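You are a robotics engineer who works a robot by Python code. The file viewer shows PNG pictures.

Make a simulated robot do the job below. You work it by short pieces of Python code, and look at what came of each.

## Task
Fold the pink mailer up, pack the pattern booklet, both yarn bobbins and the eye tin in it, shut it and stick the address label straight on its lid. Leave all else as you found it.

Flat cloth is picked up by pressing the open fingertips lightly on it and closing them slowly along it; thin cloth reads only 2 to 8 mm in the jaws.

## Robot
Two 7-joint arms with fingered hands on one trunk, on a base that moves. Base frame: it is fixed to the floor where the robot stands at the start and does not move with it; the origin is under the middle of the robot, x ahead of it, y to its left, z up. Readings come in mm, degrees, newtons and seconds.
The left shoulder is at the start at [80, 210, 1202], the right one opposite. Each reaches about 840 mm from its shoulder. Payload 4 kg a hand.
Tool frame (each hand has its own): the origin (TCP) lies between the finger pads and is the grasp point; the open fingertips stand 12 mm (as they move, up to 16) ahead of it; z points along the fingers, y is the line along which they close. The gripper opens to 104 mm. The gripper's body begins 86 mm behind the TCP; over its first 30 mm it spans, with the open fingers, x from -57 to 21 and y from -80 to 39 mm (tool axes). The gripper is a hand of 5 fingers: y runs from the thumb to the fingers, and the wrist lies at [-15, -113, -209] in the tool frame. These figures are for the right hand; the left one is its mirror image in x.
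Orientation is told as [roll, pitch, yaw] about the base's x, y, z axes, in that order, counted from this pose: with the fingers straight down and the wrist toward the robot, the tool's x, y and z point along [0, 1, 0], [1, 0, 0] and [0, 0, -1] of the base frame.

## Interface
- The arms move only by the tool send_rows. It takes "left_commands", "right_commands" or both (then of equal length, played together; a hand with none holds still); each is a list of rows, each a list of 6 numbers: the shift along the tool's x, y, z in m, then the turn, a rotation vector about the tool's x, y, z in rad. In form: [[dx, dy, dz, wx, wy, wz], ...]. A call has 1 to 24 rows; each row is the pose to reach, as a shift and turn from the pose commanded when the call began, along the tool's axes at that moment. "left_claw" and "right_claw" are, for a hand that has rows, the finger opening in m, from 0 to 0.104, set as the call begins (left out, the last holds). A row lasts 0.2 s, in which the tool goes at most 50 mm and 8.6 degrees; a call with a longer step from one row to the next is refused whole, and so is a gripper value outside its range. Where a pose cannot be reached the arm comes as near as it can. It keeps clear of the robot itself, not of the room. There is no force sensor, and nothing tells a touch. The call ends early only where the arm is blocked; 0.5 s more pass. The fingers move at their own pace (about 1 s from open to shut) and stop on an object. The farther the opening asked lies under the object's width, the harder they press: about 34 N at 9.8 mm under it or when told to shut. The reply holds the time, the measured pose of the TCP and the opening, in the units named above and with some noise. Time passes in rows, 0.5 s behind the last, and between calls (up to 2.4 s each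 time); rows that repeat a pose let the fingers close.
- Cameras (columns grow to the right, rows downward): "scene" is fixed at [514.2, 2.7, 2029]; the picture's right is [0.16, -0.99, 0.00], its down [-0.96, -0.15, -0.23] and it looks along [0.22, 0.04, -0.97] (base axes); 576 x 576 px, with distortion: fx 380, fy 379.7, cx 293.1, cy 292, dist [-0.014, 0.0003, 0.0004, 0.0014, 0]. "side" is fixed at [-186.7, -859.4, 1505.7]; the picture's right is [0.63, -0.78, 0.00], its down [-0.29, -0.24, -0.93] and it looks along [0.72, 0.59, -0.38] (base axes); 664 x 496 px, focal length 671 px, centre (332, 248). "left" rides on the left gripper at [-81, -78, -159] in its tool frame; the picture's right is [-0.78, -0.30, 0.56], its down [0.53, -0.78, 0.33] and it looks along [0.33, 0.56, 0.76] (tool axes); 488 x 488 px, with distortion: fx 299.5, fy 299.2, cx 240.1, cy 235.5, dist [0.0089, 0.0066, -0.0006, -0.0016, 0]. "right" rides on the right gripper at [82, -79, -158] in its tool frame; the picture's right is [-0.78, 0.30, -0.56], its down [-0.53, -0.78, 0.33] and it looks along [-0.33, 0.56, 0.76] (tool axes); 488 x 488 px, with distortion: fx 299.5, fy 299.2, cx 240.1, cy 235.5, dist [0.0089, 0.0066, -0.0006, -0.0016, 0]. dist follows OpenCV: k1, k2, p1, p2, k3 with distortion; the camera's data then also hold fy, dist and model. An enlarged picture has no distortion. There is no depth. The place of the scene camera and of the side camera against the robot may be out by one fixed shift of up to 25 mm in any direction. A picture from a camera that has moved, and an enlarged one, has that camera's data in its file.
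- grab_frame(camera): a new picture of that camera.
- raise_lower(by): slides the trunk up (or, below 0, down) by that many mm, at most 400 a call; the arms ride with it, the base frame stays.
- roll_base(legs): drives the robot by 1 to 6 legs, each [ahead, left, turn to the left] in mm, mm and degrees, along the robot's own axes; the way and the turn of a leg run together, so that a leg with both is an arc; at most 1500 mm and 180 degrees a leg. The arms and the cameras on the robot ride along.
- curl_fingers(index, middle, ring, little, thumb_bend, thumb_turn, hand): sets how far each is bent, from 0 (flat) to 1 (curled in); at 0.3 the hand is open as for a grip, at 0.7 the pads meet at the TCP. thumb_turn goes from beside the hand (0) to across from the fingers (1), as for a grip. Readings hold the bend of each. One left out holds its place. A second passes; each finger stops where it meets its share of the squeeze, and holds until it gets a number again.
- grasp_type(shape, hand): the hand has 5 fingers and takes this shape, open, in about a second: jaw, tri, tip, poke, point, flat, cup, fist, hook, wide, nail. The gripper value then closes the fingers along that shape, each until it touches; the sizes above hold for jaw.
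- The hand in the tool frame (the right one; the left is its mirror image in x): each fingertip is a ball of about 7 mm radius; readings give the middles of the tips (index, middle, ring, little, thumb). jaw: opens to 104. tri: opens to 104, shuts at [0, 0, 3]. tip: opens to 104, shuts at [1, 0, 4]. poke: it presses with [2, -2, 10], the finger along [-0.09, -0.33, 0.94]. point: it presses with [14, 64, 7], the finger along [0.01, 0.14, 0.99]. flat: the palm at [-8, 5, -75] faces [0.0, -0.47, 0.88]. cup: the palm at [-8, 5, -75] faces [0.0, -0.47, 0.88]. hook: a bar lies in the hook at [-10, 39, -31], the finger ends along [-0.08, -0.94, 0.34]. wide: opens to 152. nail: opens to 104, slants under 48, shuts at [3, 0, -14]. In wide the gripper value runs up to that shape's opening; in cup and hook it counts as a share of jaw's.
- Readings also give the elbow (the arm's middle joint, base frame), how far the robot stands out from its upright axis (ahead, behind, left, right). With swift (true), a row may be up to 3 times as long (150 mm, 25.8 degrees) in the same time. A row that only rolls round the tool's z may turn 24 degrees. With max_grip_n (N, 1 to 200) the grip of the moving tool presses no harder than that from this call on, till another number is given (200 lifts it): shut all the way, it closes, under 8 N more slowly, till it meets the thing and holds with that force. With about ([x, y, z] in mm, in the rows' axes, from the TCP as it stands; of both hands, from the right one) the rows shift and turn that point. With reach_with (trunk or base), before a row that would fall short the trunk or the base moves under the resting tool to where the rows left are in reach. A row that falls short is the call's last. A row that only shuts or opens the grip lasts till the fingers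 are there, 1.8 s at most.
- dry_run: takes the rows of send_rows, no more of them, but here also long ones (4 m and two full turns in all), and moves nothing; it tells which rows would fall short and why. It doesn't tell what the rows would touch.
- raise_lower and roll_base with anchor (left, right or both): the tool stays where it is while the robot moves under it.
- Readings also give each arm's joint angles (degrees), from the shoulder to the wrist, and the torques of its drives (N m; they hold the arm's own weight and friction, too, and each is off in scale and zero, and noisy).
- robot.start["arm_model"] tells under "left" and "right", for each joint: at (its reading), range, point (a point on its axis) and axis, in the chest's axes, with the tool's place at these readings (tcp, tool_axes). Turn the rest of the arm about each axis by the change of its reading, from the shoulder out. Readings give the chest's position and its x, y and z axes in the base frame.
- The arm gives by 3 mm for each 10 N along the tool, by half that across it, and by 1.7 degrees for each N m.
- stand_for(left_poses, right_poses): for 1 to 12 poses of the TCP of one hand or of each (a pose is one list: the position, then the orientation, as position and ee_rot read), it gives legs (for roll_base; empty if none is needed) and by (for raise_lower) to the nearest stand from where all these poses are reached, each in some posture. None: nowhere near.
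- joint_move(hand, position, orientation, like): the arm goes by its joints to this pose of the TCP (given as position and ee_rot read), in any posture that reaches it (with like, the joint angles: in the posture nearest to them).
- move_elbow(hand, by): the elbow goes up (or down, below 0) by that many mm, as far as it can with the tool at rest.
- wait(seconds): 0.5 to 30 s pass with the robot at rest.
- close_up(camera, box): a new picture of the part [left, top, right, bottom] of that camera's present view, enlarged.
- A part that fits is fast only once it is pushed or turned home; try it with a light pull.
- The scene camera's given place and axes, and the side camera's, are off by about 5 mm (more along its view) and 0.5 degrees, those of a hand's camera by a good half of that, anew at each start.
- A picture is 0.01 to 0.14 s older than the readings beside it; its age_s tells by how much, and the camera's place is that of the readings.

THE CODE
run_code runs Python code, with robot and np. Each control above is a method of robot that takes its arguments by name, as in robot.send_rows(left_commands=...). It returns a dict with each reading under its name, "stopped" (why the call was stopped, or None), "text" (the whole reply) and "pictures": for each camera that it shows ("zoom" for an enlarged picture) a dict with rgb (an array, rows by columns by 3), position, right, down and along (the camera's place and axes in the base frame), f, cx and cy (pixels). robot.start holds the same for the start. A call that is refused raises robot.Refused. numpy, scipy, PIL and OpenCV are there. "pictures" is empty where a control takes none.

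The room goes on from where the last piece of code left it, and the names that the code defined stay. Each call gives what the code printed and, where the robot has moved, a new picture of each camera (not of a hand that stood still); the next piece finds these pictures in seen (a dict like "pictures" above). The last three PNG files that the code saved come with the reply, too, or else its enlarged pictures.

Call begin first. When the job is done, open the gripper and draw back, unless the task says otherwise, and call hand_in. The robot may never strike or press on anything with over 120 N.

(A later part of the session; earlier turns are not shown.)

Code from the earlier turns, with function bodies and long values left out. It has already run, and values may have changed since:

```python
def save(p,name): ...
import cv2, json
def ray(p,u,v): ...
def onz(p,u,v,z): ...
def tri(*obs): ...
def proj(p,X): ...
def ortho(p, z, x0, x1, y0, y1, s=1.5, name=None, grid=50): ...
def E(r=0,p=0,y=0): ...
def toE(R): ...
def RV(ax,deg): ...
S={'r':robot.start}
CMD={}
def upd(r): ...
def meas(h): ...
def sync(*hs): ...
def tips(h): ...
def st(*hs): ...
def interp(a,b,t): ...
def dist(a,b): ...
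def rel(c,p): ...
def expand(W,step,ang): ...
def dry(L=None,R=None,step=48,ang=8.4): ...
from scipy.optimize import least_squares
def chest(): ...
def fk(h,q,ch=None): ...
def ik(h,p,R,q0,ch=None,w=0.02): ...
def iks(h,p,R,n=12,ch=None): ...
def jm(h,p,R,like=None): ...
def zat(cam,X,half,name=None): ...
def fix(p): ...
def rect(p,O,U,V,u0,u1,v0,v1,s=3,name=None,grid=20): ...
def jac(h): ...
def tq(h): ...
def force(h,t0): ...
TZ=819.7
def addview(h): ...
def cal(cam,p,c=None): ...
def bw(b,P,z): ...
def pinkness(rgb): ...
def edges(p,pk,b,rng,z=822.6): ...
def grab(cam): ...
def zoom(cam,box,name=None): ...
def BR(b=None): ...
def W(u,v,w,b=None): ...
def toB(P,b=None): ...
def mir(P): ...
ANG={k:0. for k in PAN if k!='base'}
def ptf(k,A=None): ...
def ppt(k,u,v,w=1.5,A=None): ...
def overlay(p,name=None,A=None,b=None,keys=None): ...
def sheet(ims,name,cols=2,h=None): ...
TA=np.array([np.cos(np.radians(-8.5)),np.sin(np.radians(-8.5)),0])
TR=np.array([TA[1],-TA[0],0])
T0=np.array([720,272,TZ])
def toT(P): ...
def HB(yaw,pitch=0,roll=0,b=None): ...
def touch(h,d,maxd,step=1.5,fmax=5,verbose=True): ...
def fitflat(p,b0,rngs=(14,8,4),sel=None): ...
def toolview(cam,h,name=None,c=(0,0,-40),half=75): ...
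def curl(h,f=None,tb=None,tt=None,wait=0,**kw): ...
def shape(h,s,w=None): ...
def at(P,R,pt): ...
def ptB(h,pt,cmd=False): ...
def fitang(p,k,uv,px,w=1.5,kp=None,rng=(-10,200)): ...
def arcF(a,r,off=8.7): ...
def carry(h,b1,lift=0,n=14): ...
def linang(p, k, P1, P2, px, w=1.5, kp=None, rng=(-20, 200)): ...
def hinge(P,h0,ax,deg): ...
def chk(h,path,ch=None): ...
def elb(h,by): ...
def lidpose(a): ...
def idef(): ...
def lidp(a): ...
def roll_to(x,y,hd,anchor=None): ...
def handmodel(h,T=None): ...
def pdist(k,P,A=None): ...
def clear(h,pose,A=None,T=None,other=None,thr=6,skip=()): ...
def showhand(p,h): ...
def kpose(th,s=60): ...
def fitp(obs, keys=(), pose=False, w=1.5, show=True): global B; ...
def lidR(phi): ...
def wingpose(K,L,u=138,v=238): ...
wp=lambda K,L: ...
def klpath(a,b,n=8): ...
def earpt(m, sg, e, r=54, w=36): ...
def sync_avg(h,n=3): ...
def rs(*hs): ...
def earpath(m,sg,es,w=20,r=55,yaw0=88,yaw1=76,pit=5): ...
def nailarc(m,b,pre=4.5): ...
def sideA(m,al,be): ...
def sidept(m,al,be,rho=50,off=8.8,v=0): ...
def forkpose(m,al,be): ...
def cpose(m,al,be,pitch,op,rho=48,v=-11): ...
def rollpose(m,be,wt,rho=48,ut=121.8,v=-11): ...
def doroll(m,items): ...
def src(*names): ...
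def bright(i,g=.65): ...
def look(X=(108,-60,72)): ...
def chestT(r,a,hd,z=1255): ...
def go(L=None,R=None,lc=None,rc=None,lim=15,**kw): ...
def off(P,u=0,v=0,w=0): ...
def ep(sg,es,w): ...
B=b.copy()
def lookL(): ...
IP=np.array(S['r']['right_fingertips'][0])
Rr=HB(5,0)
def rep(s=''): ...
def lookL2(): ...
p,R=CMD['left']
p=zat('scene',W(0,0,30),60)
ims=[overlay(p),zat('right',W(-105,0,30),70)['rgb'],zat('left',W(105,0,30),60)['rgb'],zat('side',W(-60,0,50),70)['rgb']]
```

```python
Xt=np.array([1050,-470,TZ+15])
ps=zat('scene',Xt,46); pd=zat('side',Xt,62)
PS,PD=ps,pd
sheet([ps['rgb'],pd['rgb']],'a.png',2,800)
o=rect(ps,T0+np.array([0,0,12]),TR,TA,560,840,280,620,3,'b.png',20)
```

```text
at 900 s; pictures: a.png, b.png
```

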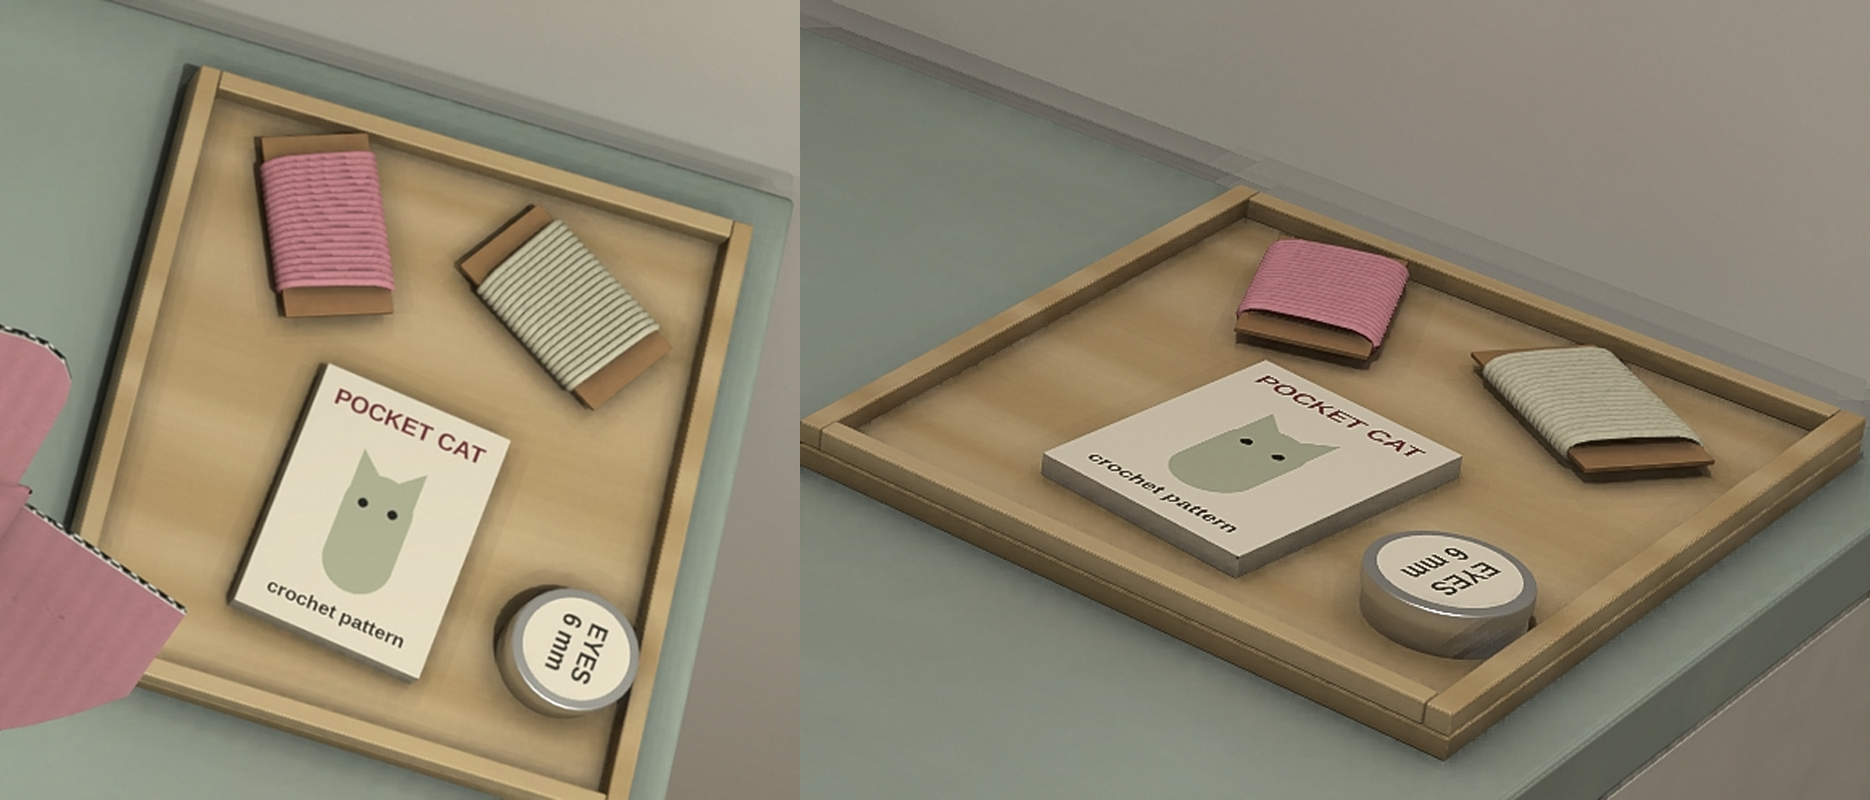

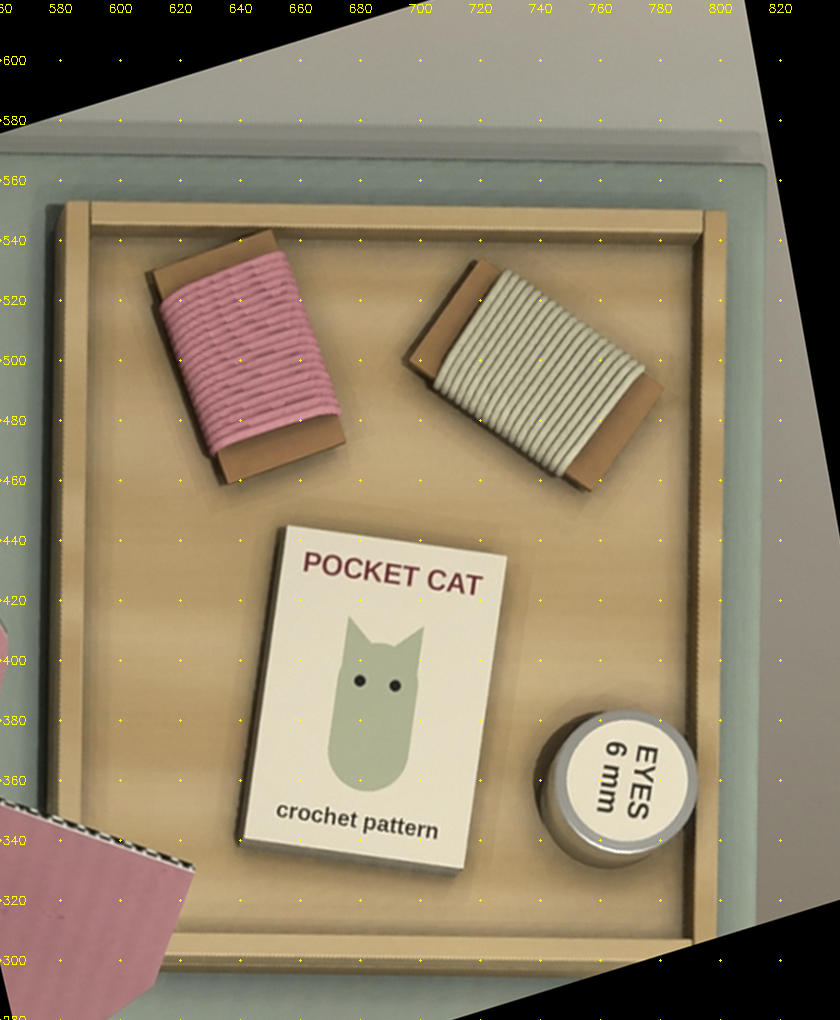

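```python
ks=576/800; kd=496/800
def t2(a,b,n):
    X,e=tri((PS,a[0]*ks,a[1]*ks),(PD,(b[0]-800)*kd,b[1]*kd)); print(n,toT(X).round(1),e); return toT(X)
bk=[t2(a,b,'book') for a,b in (((328,364),(1266,361)),((511,440),(1462,459)),((419,678),(1238,556)),((235,601),(1043,455)))]
print('book bottom',toT(onz(PD,(1238-800)*kd,577*kd,TZ+8)))
t2((575,650),(1447,573),'tin')
pk=[t2(a,b,'pink') for a,b in (((284,317),(1235,331)),((394,313),(1367,357)),((368,133),(1409,261)))]
t2((335,285),(1310,312),'pink top')
cr=[t2(a,b,'cream') for a,b in (((459,264),(1471,354)),((594,409),(1586,473)),((671,347),(1714,462)))]
t2((612,357),(1635,437),'cream top')
t2((203,67),(1243,185),'tray BL'); t2((752,227),(1864,421),'tray BR')
# rims and floor heights
def vh(p,u,v,ra):
    o,r=ray(p,u,v); P=T0+TR*ra[0]+TA*ra[1]; t=((P-o)[:2]@r[:2])/(r[:2]@r[:2]); return toT(o+r*t).round(1)
print('book lower corner',vh(PD,(1238-800)*kd,577*kd,bk[2]))
```

```text
book [654.8 442.4  15.8] [0.0, 0.0]
book [727.9 432.7  15.1] [0.6, 0.6]
book [713.  328.7  16.3] [0.4, 0.4]
book [640.7 338.1  15.8] [0.2, 0.2]
book bottom [712.6 330.6   8. ]
tin [764.3 353.9  23.2] [0.4, 0.4]
pink [635.1 457.5  13.4] [0.1, 0.1]
pink [674.6 470.5  15.1] [0.4, 0.4]
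pink [649.7 541.5  15.4] [0.2, 0.2]
pink top [650.3 473.9  19.9] [1.1, 1.1]
cream [695.1 498.7  14. ] [0.2, 0.2]
cream [756.5 455.3  13.5] [0.6, 0.6]
cream [780.  489.1  14.2] [0.3, 0.3]
cream top [758.7 477.5  17.8] [1.0, 1.0]
tray BL [582.2 550.   16. ] [0.3, 0.3]
tray BR [800.4 546.9  15.2] [0.5, 0.5]
book lower corner [713.5 328.9   9.1]
at 900 s; pictures: none, as the robot has not moved
```

```python
def TP(r,a,h): return T0+TR*r+TA*a+np.array([0,0,h])
def HT(yaw,pitch=0,roll=0): return E(roll,pitch,yaw-8.5)
def armclear(h,q,ch=None,A=None,b=None):
    pts=fk(h,q,ch)[2]; o=[]
    for nm,a,c,r in (('upper',pts[1],pts[3],55),('fore',pts[3],pts[5],48),('wr',pts[5],pts[6],48)):
        P=toB(np.array([a+(c-a)*t for t in np.linspace(0,1,9)]),b)
        d=min((pdist(k,P,A)[0].min()-r,k) for k in ('L','T','wr','wl','K','F','or','ol')); o.append(f'{nm}:{d[1]} {d[0]:.0f}')
    return ', '.join(o)
p=grab('scene')
for uv in ((240,420),(238,392),(275,364),(318,369),(346,402),(345,420)):
    X=onz(p,*uv,230); print(uv,((X[:2]-[341.8,-16.8])@RV([0,0,1],-8.5)[:2,:2]).round(), np.linalg.norm(X[:2]-[341.8,-16.8]).round())
G={'book':(TP(684,385.5,19),HT(82.5)),'pink':(TP(642.4,499.5,19),HT(-45)),'pinkup':(TP(642.4,480,120),HT(-45)),'cream':(TP(737.5,494,19),HT(-35)),'tin':(TP(764,354,21),HT(0)),
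   'pbook':(W(-40,8,14),HB(90)),'pbookup':(W(-40,0,130),HB(90)),'pcream':(W(42,22,14),HB(0)),'ppink':(W(-40,15,21),HB(0)),'ptin':(W(45,-20,15),HB(90))}
for r,a,hd,z in ((610,-335,36.5,1180),(680,-335,36.5,1180),(640,-335,20,1180)):
    ch=chestT(r,a,hd,z); print('---',r,a,hd)
    for k,P in G.items():
        q,e,mg=ik('right',*P,np.array([60,50,-90,60,30,-60,0.]),ch); print(k,q.round(),'e',round(e,1),'mg',round(mg),'elbowT',toT(fk('right',q,ch)[2][3]).round(),armclear('right',q,ch))
```

```text
(240, 420) [-66. 214.] 224.0
(238, 392) [ 47. 262.] 266.0
(275, 364) [217. 139.] 257.0
(318, 369) [254. -58.] 260.0
(346, 402) [ 150. -220.] 267.0
(345, 420) [  74. -237.] 248.0
--- 610 -335 36.5
book [ 74.  62. -56.  44.  83. -82. -79.] e 0.0 mg 33 elbowT [846.  89. 211.] upper:wr 257, fore:wr 191, wr:wr 174
pink [ 33.  62.  -8.  29. -26. -74.  65.] e 0.0 mg 27 elbowT [656. 121. 203.] upper:wr 97, fore:wr 0, wr:T 90
pinkup [ 30.  64.   1.  46. -32. -89.  54.] e 0.1 mg 26 elbowT [639. 121. 210.] upper:wr 91, fore:wr 37, wr:T 87
cream [ 51.  55. -22.  45.  -8. -71.  47.] e 0.0 mg 43 elbowT [738. 102. 172.] upper:wr 156, fore:wr 81, wr:wr 130
tin [ 53.  27.   5.  89.   5. -79. -12.] e 0.1 mg 36 elbowT [718. -15.  83.] upper:or 155, fore:wr 150, wr:wr 151
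pbook [ 56.  49. -76.  89.  62. -66. -24.] e 0.0 mg 49 elbowT [767.  83. 158.] upper:wr 188, fore:L 44, wr:L 27
pbookup [ 54.  66. -72.  96.  74. -73. -12.] e 0.0 mg 42 elbowT [767. 134. 232.] upper:wr 172, fore:T 90, wr:T 70
pcream [ 27.  15. -38. 106. -20. -95.  49.] e 0.1 mg 20 elbowT [697. -66.  67.] upper:F 166, fore:F 65, wr:F 47
ppink [ 10.  27. -32.  93. -20. -99.  60.] e 0.1 mg 16 elbowT [643. -26.  85.] upper:F 99, fore:F 51, wr:F 52
ptin [ 77.  36. -78. 104.  58. -78. -34.] e 0.0 mg 30 elbowT [813.   5. 114.] upper:or 237, fore:wr 63, wr:or 44
--- 680 -335 36.5
book [ 68.  61. -57.  47.  82. -78. -71.] e 0.0 mg 37 elbowT [891. 100. 207.] upper:wr 291, fore:wr 203, wr:wr 174
pink [ 26.  70. -12.  14. -24. -71.  75.] e 0.1 mg 12 elbowT [689. 131. 240.] upper:wr 118, fore:wr 26, wr:T 90
pinkup [ 26.  69.  -8.  36. -27. -89.  64.] e 0.0 mg 26 elbowT [689. 128. 234.] upper:wr 118, fore:T 61, wr:T 87
cream [ 45.  57. -27.  42.  -7. -73.  56.] e 0.0 mg 40 elbowT [783. 112. 183.] upper:wr 188, fore:wr 99, wr:wr 130
tin [ 67.  28. -28.  91.   8. -78.   9.] e 0.1 mg 37 elbowT [829. -19.  86.] upper:or 259, fore:wr 156, wr:wr 151
pbook [ 41.  53. -71.  78.  61. -62. -20.] e 0.0 mg 53 elbowT [776. 104. 173.] upper:wr 184, fore:L 44, wr:L 27
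pbookup [ 42.  72. -74.  85.  75. -67.  -8.] e 0.0 mg 48 elbowT [778. 153. 260.] upper:wr 180, fore:T 90, wr:T 70
pcream [ 15.  26. -36.  93. -18. -97.  59.] e 0.0 mg 18 elbowT [726. -23.  84.] upper:or 166, fore:F 65, wr:F 47
ppink [  0.  38. -31.  77. -17. -97.  67.] e 0.1 mg 18 elbowT [663.  -2. 112.] upper:or 105, fore:F 57, wr:F 52
ptin [ 61.  46. -79.  96.  59. -67. -22.] e 0.0 mg 46 elbowT [853.  68. 148.] upper:wr 266, fore:wr 63, wr:or 44
--- 640 -335 20
book [ 43.  67. -55.  31.  85. -76. -77.] e 0.0 mg 29 elbowT [871.  94. 232.] upper:wr 280, fore:wr 199, wr:wr 174
pink [  9.  76. -39.   2.   1. -63.  78.] e 21.1 mg 0 elbowT [704. 110. 275.] upper:wr 156, fore:wr 36, wr:T 75
pinkup [  7.  83.   1.   8. -35. -77.  70.] e 0.2 mg 6 elbowT [681. 109. 305.] upper:wr 159, fore:T 66, wr:T 87
cream [ 22.  67. -24.  21.  -9. -64.  58.] e 0.0 mg 19 elbowT [767. 103. 228.] upper:wr 189, fore:wr 97, wr:wr 130
tin [ 63.  44. -58.  82.  21. -72.  26.] e 0.0 mg 43 elbowT [915. -11. 136.] upper:or 338, fore:wr 156, wr:wr 151
pbook [ 20.  56. -67.  68.  66. -61. -27.] e 0.0 mg 54 elbowT [770.  78. 185.] upper:wr 198, fore:L 44, wr:L 27
pbookup [ 22.  72. -70.  75.  77. -68. -16.] e 0.0 mg 47 elbowT [775. 118. 262.] upper:wr 195, fore:T 90, wr:T 70
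pcream [ 20.  67. -95.  86.  31. -88.  97.] e 0.0 mg 27 elbowT [770. 112. 246.] upper:wr 190, fore:F 100, wr:F 47
ppink [  4.  69. -89.  69.  33. -87.  97.] e 0.0 mg 28 elbowT [689.  97. 255.] upper:wr 148, fore:F 107, wr:F 52
ptin [ 40.  51. -78.  87.  65. -64. -25.] e 0.0 mg 51 elbowT [854.  57. 170.] upper:wr 275, fore:wr 63, wr:or 44
at 900 s; pictures: none, as the robot has not moved
```

```python
Rl=HB(-90,0)
go(L=[(W(-105,2,130),Rl)],quiet=True)
go(L=(W(-105,2,35),Rl),step=20,quiet=True)
go(L=(W(-126,2,35),Rl),step=10,quiet=True)
go(L=(W(-221,2,35),Rl),step=7,quiet=True)
go(L=(W(-197,2,35),Rl),step=10,quiet=True)
go(L=(W(-197,-5,140),Rl),step=25,quiet=True)
B=np.r_[W(-90,0,0)[:2],B[2]]
go(L=[(TP(130,90,190),HT(-50)),(TP(110,70,210),HT(-15))],quiet=True); st()
print(toT(S['r']['left_elbow']))
p=zat('scene',W(0,20,30),62); PB=p
sheet([p['rgb'],overlay(p)],'a.png',2,800)
```

```text
left pos [ 771.9  153.2 1031. ] rot [  0.2   0.  -23.5] err [-1.1  0.3  1.3] aerr [ 0.2 -0.1 -0. ] w 49.8 q [  79.  101. -100.  129.   65.  -46.   47.]
right pos [ 697.9 -294.3  980.4] rot [-0.1  0.  -7.3] err [-2.4 -1.4 -0.2] aerr [-0.1  0.   0.3] w 0.0 q [ 81.  61. -98. 132.  35. -78.  48.]
[-163.6 -214.2  498.6]
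at 912 s; pictures: scene, left, side, a.png
```

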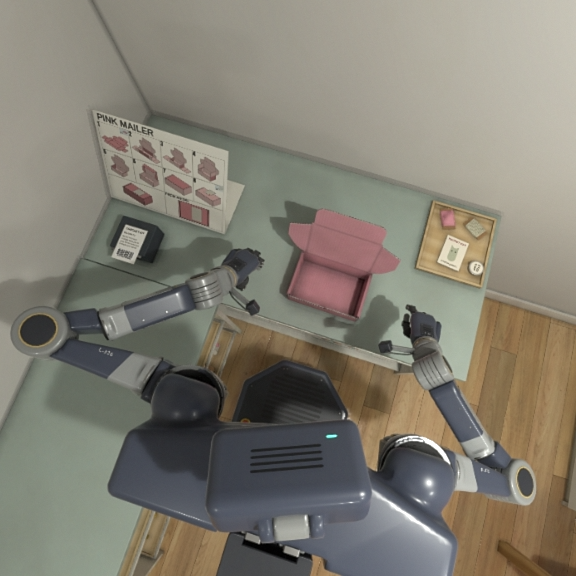

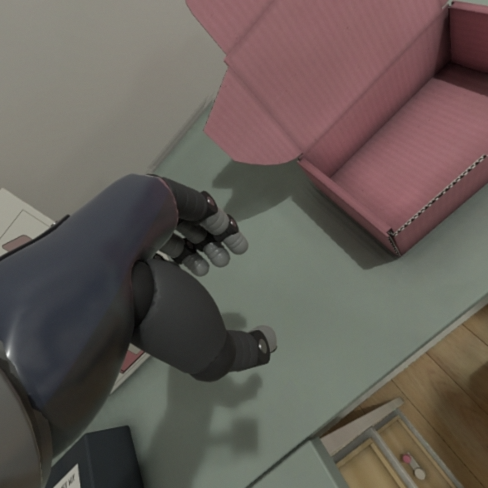

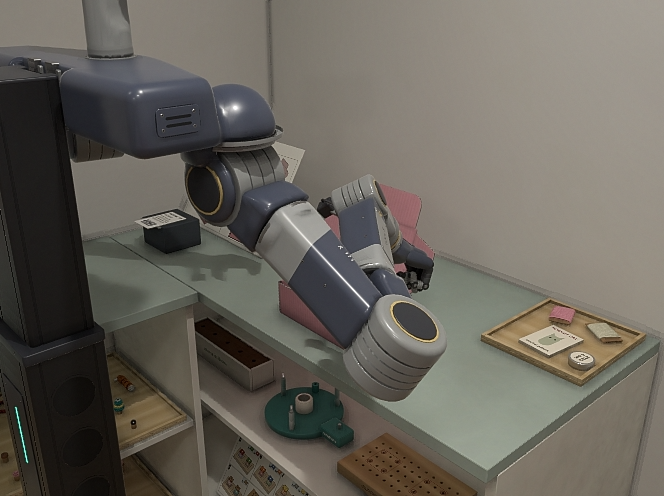

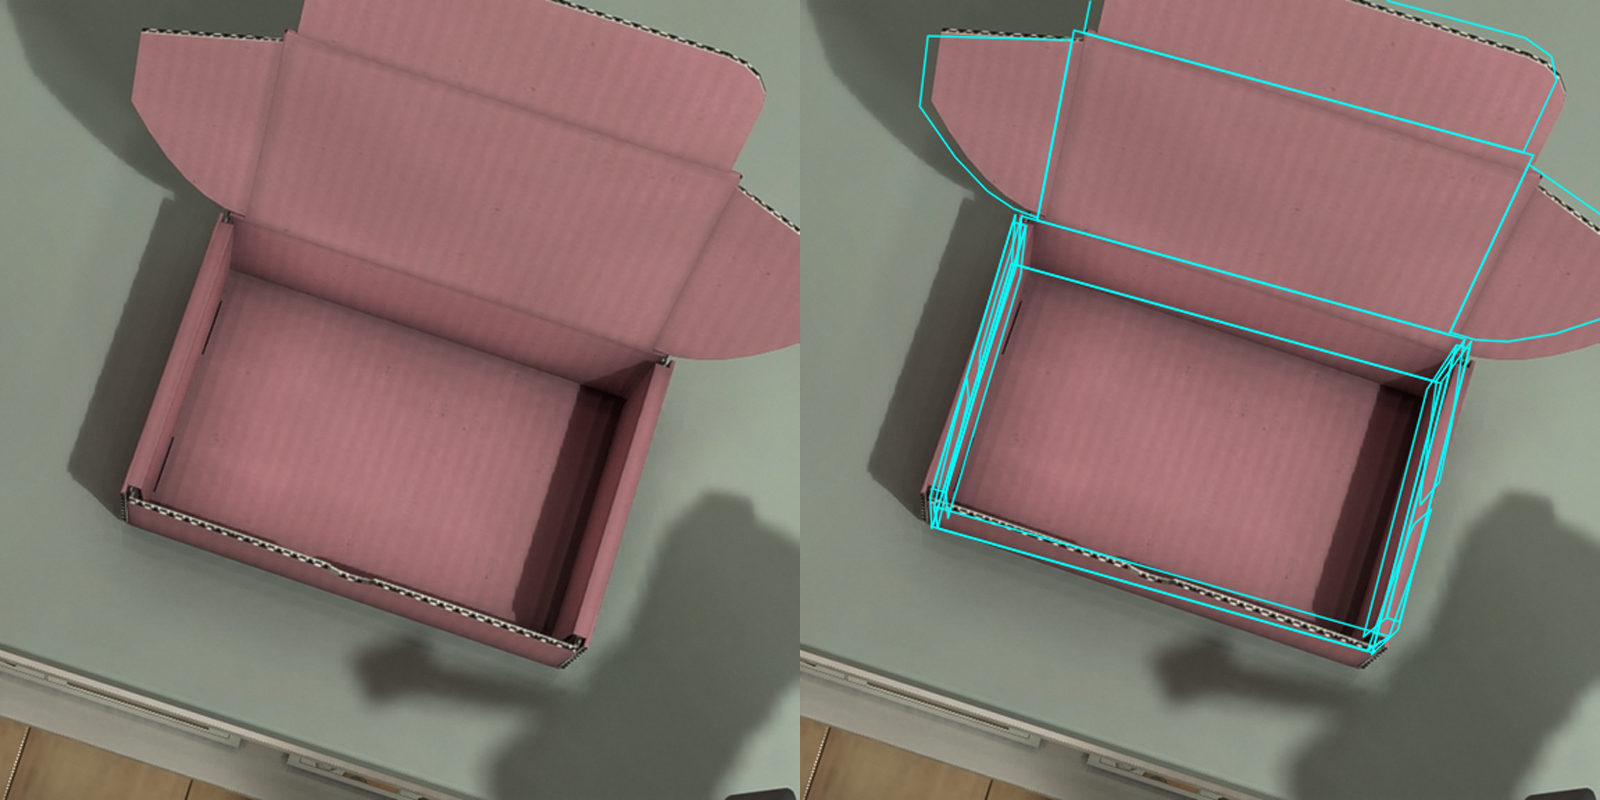

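```python
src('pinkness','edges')
from scipy.ndimage import map_coordinates
def fitbox(p,b0,rngs=(25,12,6,4),show=True,skip=''):
    pk=pinkness(p['rgb']).astype(float); b=np.array(b0,float); H,Wd=pk.shape
    for rng in rngs:
        c=toB(p['position'],b); M=[]
        if 'f' not in skip:
            for u in np.linspace(-105,105,22): M.append(((u,-73.3,.6),(0,-1,0),(1,0,0)))
        for m,nm in ((-1,'l'),(1,'r')):
            if nm in skip: continue
            w=.6 if c[0]*m>115 else 75.3
            for v in np.linspace(-62,55,14): M.append(((m*114.9,v,w),(m,0,0),(0,1,0)))
        obs=[]
        for X,n,t in M:
            a=proj(p,W(*X,b)); d=proj(p,W(*(np.array(X)+t),b))-a; nn=np.array([d[1],-d[0]]); nn/=np.linalg.norm(nn)
            if nn@(proj(p,W(*(np.array(X)+n),b))-a)<0: nn=-nn
            s=np.arange(-rng-2,rng+2.01,.25); P=a+s[:,None]*nn
            if P.min()<1 or P[:,0].max()>Wd-2 or P[:,1].max()>H-2: continue
            f=map_coordinates(pk,[P[:,1],P[:,0]],order=1); hi,lo=f[:6].mean(),f[-6:].mean()
            if hi-lo<.35*abs(np.percentile(pk,90)-np.percentile(pk,10)): continue
            th=(hi+lo)/2; i=np.where((f[:-1]>=th)&(f[1:]<th))[0]
            if len(i)==0: continue
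            i=i[-1]; obs.append((X,a+nn*(s[i]+.25*(f[i]-th)/(f[i]-f[i+1])),nn))
        s=least_squares(lambda x:np.r_[[(proj(p,W(*X,x))-q)@nn for X,q,nn in obs],(x-b)*.01],b,loss='soft_l1'); b=s.x
    if show: print('fitbox',b.round(1),'T',toT([*b[:2],TZ]).round()[:2],len(obs),np.median(abs(s.fun[:-3])).round(2))
    return b
B=fitbox(PB,B+[-3,0,-2.5]); ANG['F']=88
sheet([overlay(PB)],'a.png',1,800)
```

```text
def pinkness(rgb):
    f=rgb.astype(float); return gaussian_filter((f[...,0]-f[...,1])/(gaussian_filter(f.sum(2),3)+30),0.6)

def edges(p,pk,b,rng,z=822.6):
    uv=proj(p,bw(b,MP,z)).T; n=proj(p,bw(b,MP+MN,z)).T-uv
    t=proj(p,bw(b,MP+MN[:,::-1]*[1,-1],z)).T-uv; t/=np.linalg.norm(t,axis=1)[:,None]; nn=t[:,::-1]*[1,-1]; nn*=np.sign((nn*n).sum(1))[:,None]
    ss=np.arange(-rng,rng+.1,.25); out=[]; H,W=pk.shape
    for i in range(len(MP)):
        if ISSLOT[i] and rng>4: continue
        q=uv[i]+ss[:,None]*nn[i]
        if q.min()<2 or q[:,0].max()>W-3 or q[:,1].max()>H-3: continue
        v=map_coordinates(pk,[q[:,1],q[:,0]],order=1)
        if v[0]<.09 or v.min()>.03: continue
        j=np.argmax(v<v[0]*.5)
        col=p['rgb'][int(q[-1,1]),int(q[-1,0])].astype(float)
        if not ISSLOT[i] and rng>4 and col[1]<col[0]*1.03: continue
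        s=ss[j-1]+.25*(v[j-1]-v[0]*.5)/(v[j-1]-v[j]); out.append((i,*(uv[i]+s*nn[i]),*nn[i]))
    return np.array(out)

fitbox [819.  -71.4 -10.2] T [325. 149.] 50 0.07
at 912 s; pictures: a.png
```

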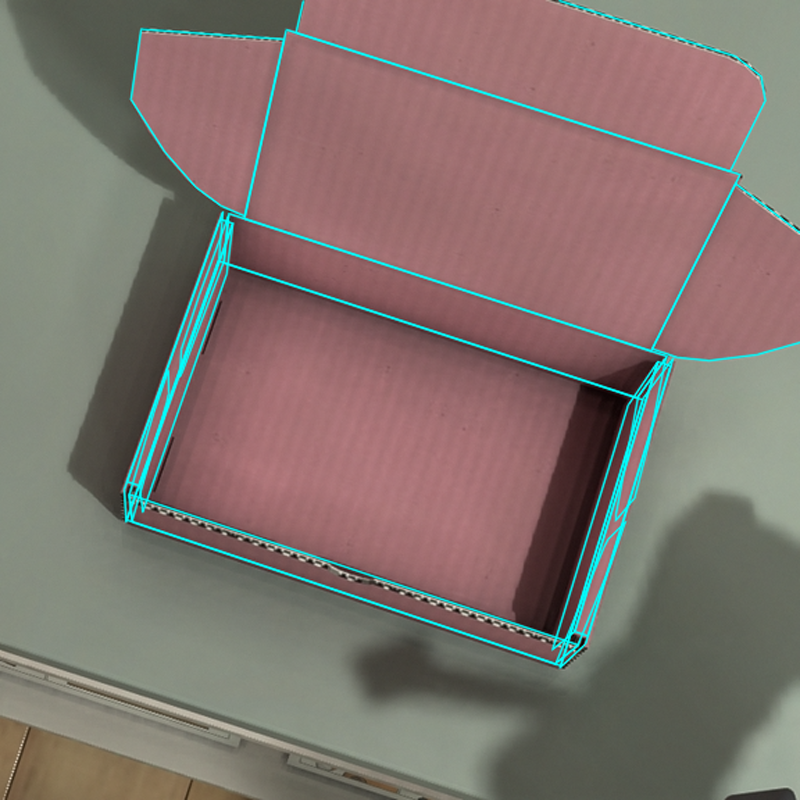

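```python
ANG['F']=86
P=TP(615,-318,0)
go(R=off(CMD['right'],0,0,30),quiet=True)
roll_to(P[0],P[1],-8.5)
roll_to(P[0],P[1],36.5); st(); print(S['r']['chest position'], toT(S['r']['left_elbow']), toT(S['r']['right_elbow']),toT(meas('left')[0]),toT(meas('right')[0]))
```

```text
[317.1, -285.6, -8.5] None [ 611.  -316.1 -819.7]
[315.1, -290.0, 35.9] None [ 615.7 -317.4 -819.7]
left pos [ 503.2  129.9 1028.9] rot [ 0.  -0.1 20.9] err [0. 0. 0.] aerr [0. 0. 0.] w 49.8 q [  79.  101. -100.  129.   65.  -46.   47.]
right pos [ 762.3 -240.7 1011.1] rot [-0.1  0.  37.1] err [0. 0. 0.] aerr [0. 0. 0.] w 0.0 q [ 78.  64. -90. 133.  42. -83.  49.]
[314.7, -289.2, 1256.7] [ 177.1 -586.9  499. ] [875.   99.4 307.9] [ 172.6 -193.4  209.2] [500.8 117.6 191.4]
at 918 s; pictures: scene, right, left, side
```

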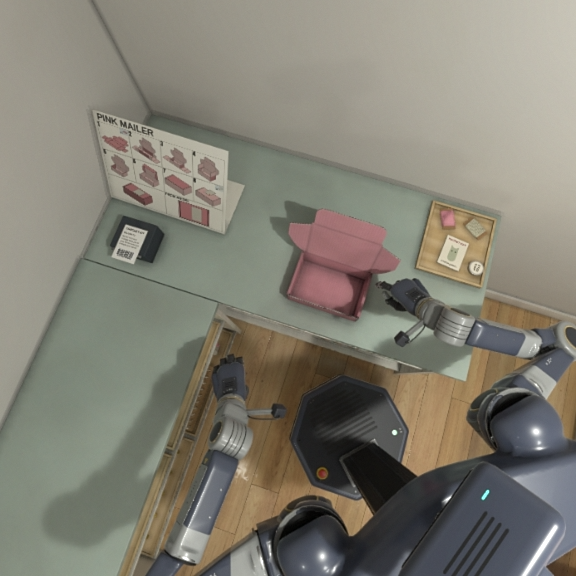

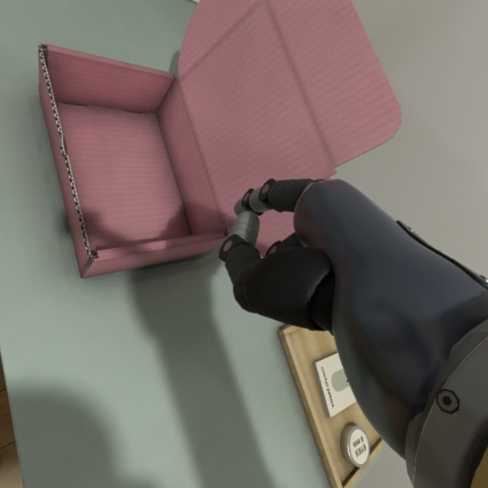

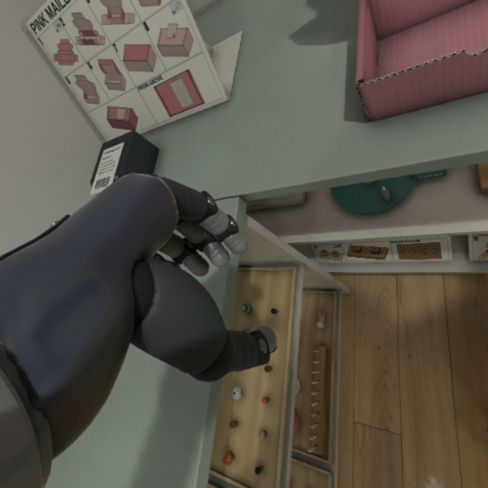

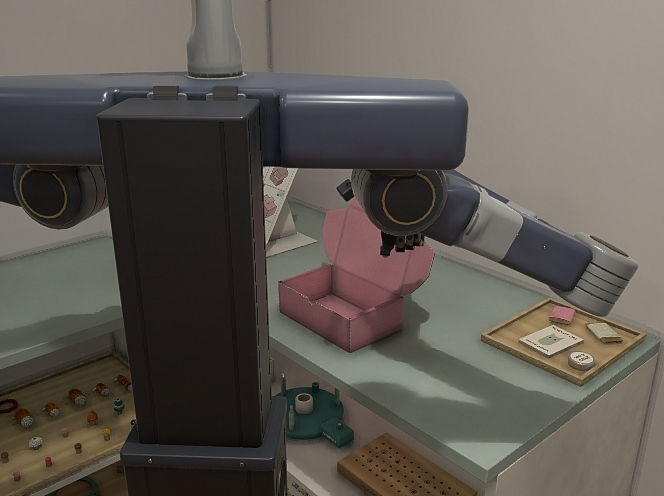

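```python
upd(robot.raise_lower(by=-55,anchor='right')); sync()
shape('right','tri',94)
go(R=[(TP(600,200,170),HT(60)),(TP(684,385.5,90),HT(82.5))])
rs('right')
print(toT(S['r']['right_elbow']))
p=zat('scene',TP(684,400,15),40); pr=grab('right')
def drawT(p,polys):
    im=p['rgb'].copy()
    for Q in polys: cv2.polylines(im,[(proj(p,np.array([TP(*x) for x in Q])).T*16).astype(np.int32)],True,(0,255,255),1,cv2.LINE_AA,4)
    return im
sheet([drawT(p,[bk]),drawT(pr,[bk])],'a.png',2,700)
```

```text
right tri [[8.8, 53.9, 4.3], [-7.8, 54.5, 3.9], [-26.1, -7.4, -54.8], [-36.6, -8.3, -62.0], [0.1, -55.0, 2.4]]
right pos [1000.  -464.5  908.4] rot [ 0.2  0.  73.7] err [-0.2 -3.  -1.3] aerr [ 0.1  0.2 -0.3] w 91.7 q [ 81.  69. -69.  56.  96. -80. -70.]
right pos [ 999.9 -461.7  910.2] rot [ 0.1  0.2 74.1] err [-0.3 -0.2  0.5] aerr [-0.2  0.2  0.1] w 91.7 q [ 80.  68. -65.  56.  92. -82. -70.]
[884.2  98.6 258.1]
at 927 s; pictures: scene, right, left, side, a.png
```

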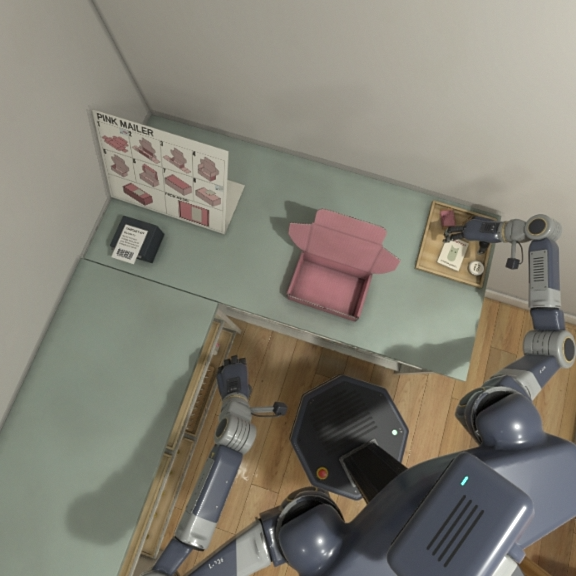

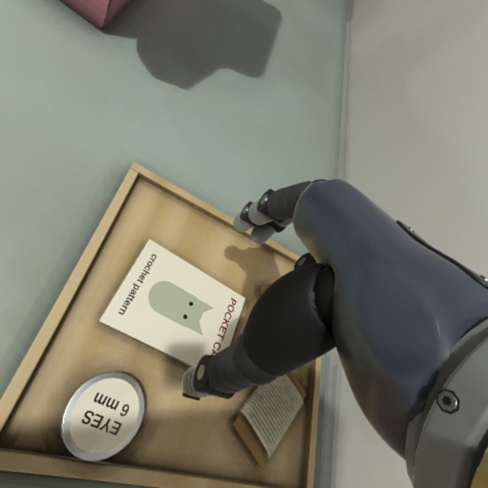

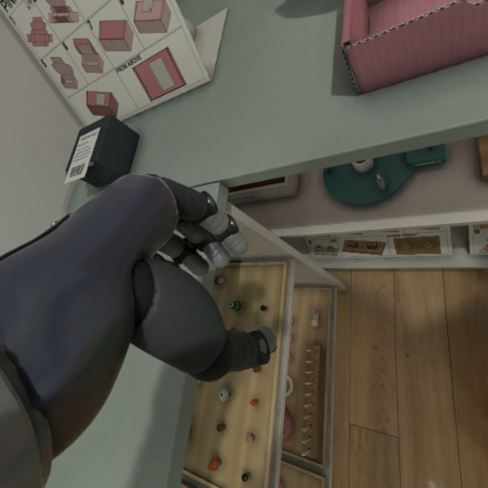

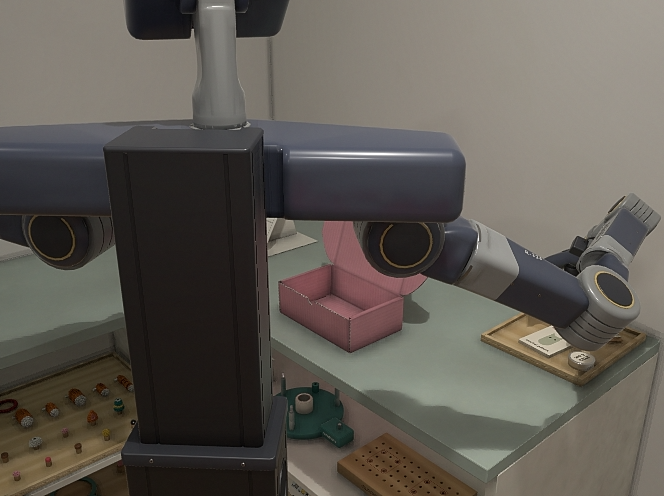

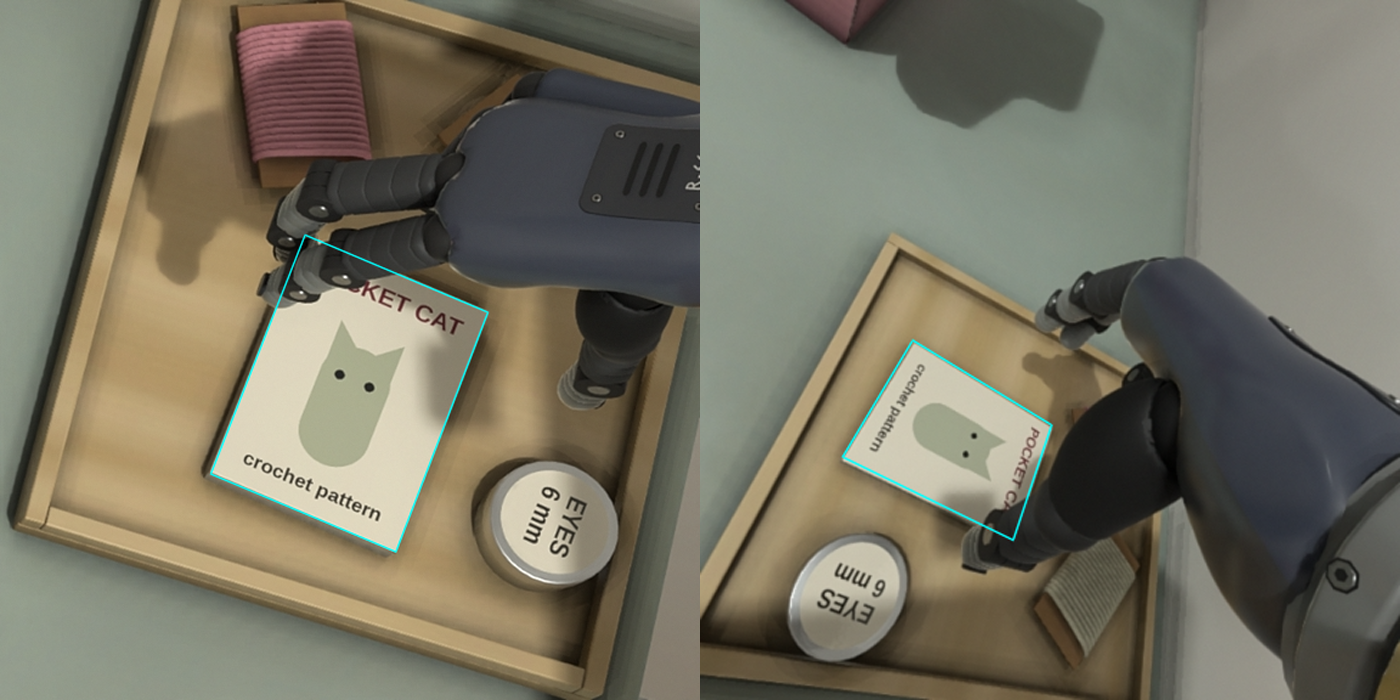

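```python
Rg=HT(82.5,-1); c=np.array([684.6,389.5])
go(R=(TP(*c,45),Rg),rc=85,step=15,hold=2,quiet=True)
print(S['r']['right_fingertips'],toT(meas('right')[0]))
for h in (24,20,18.2):
    go(R=(TP(*c,h),Rg),step=8,hold=1,quiet=True); print(h,[toT(x).round(1).tolist() for x in tips('right')[[0,1,4]]])
i0=grab('right')['rgb']
go(rc=50,max_grip_n=10,hold=6,quiet=True); print(S['r']['right_grip_width'],[toT(x).round(1).tolist() for x in tips('right')[[0,1,4]]])
sheet([i0,grab('right')['rgb'],zat('side',TP(*c,15),35)['rgb']],'a.png',3,520)
```

```text
[[8.6, 49.3, 3.9], [-8.8, 48.8, 3.9], [-26.1, -7.4, -54.8], [-36.7, -8.1, -61.5], [0.3, -50.7, 2.5]] [684.4 390.3  44.2]
24 [[634.9, 388.3, 21.0], [637.6, 405.5, 21.1], [735.1, 383.6, 20.7]]
20 [[635.6, 388.0, 16.8], [638.4, 405.1, 16.9], [735.9, 383.1, 16.5]]
18.2 [[635.2, 388.0, 16.3], [637.6, 405.0, 16.8], [735.3, 383.9, 15.3]]
68.3 [[645.9, 386.6, 17.1], [648.0, 403.3, 16.5], [730.5, 384.4, 16.3]]
at 932 s; pictures: scene, right, side, a.png
```

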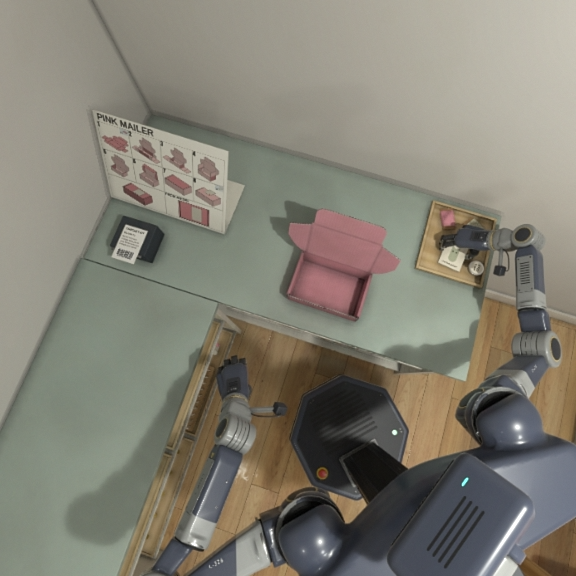

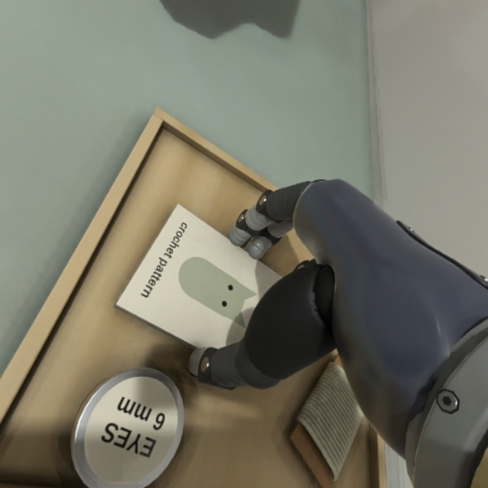

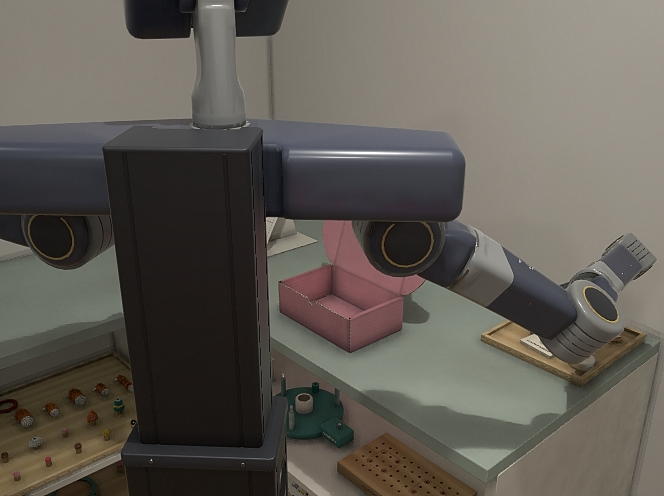

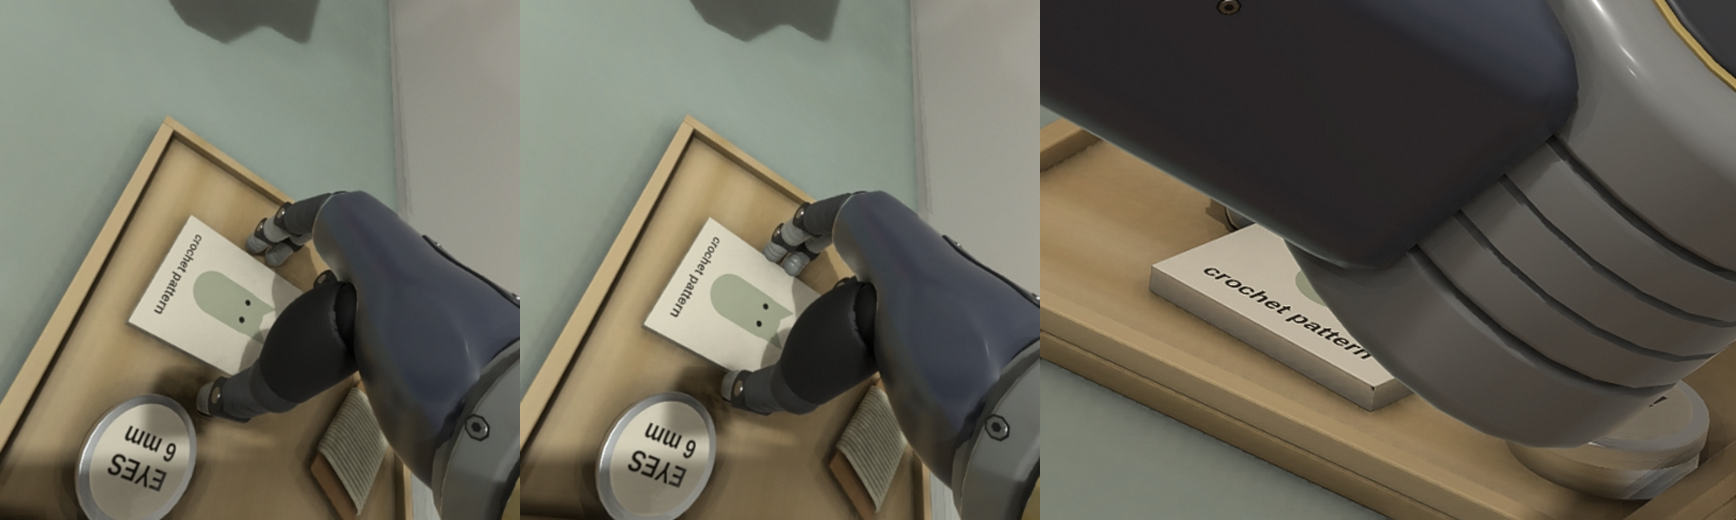

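```python
go(R=(TP(*c,44),Rg),step=6,hold=2); print(S['r']['right_fingertips'])
sheet([grab('right')['rgb'],zat('side',TP(*c,35),35)['rgb'],zat('scene',TP(*c,35),30)['rgb']],'a.png',3,520)
```

```text
right pos [1004.9 -461.8  864.3] rot [-0.1 -0.9 74.2] err [0.9 0.9 0.6] aerr [-0.1 -0.1  0.2] w 68.3 q [ 79.  63. -65.  50.  91. -79. -76.]
[[8.6, 39.6, 3.5], [-8.2, 39.6, 4.1], [-25.3, -5.0, -65.8], [-36.6, -4.4, -70.9], [-0.1, -44.6, 3.3]]
at 933 s; pictures: scene, right, side, a.png
```

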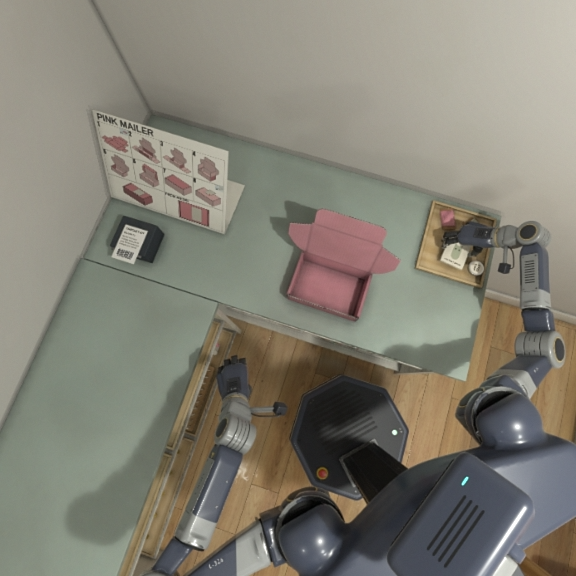

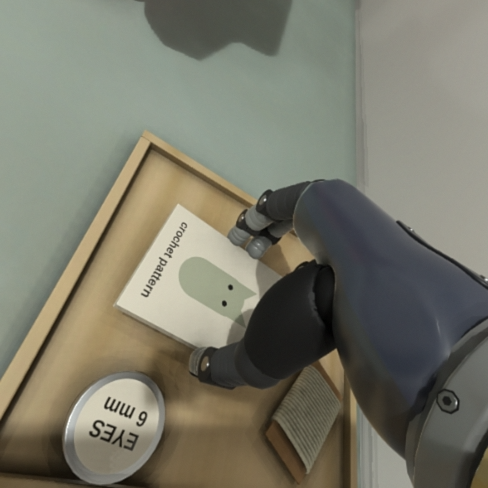

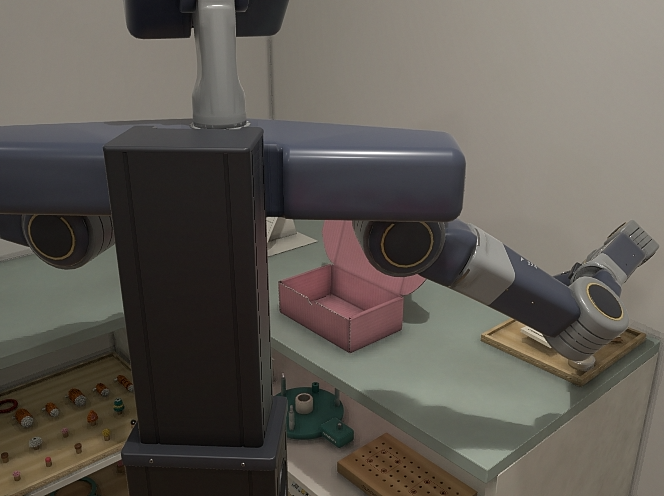

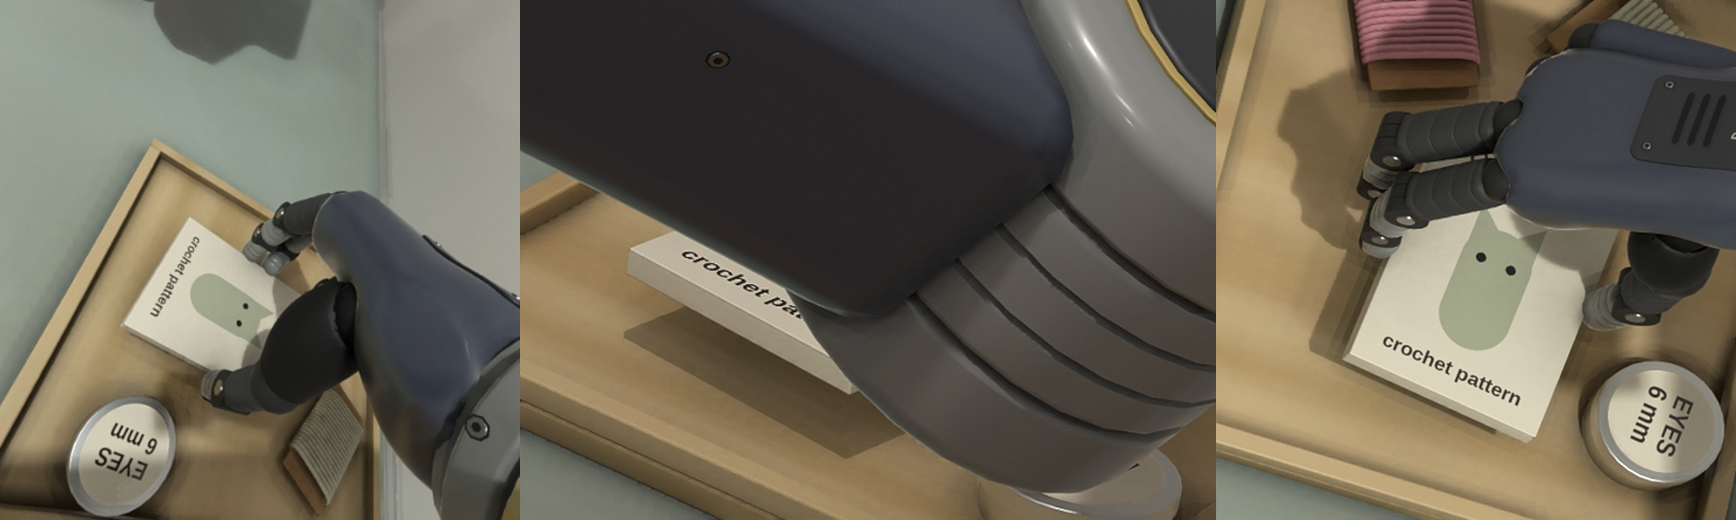

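```python
Rp=HB(90,-1)
path=[(TP(650,300,60),Rg),(TP(590,160,70),Rp),(W(190,0,112),Rp),(W(-38,6,112),Rp)]
for P in path[1:]+[(W(-38,10,13),Rp)]: print(clear('right',P))
go(R=path,step=16)
sheet([grab('right')['rgb'],overlay(zat('scene',W(0,0,35),60))],'a.png',2,600)
```

```text
table:thumb 1, base:thumb -2, il:midP 5
right pos [830.4 -34.8 931. ] rot [ 0.  -1.1 79.9] err [-1.2  0.3 -0.7] aerr [ 0.1 -0.   0.1] w 66.9 q [ 37.  61. -69.  85.  62. -67.  -6.]
at 942 s; pictures: scene, right, side, a.png
```

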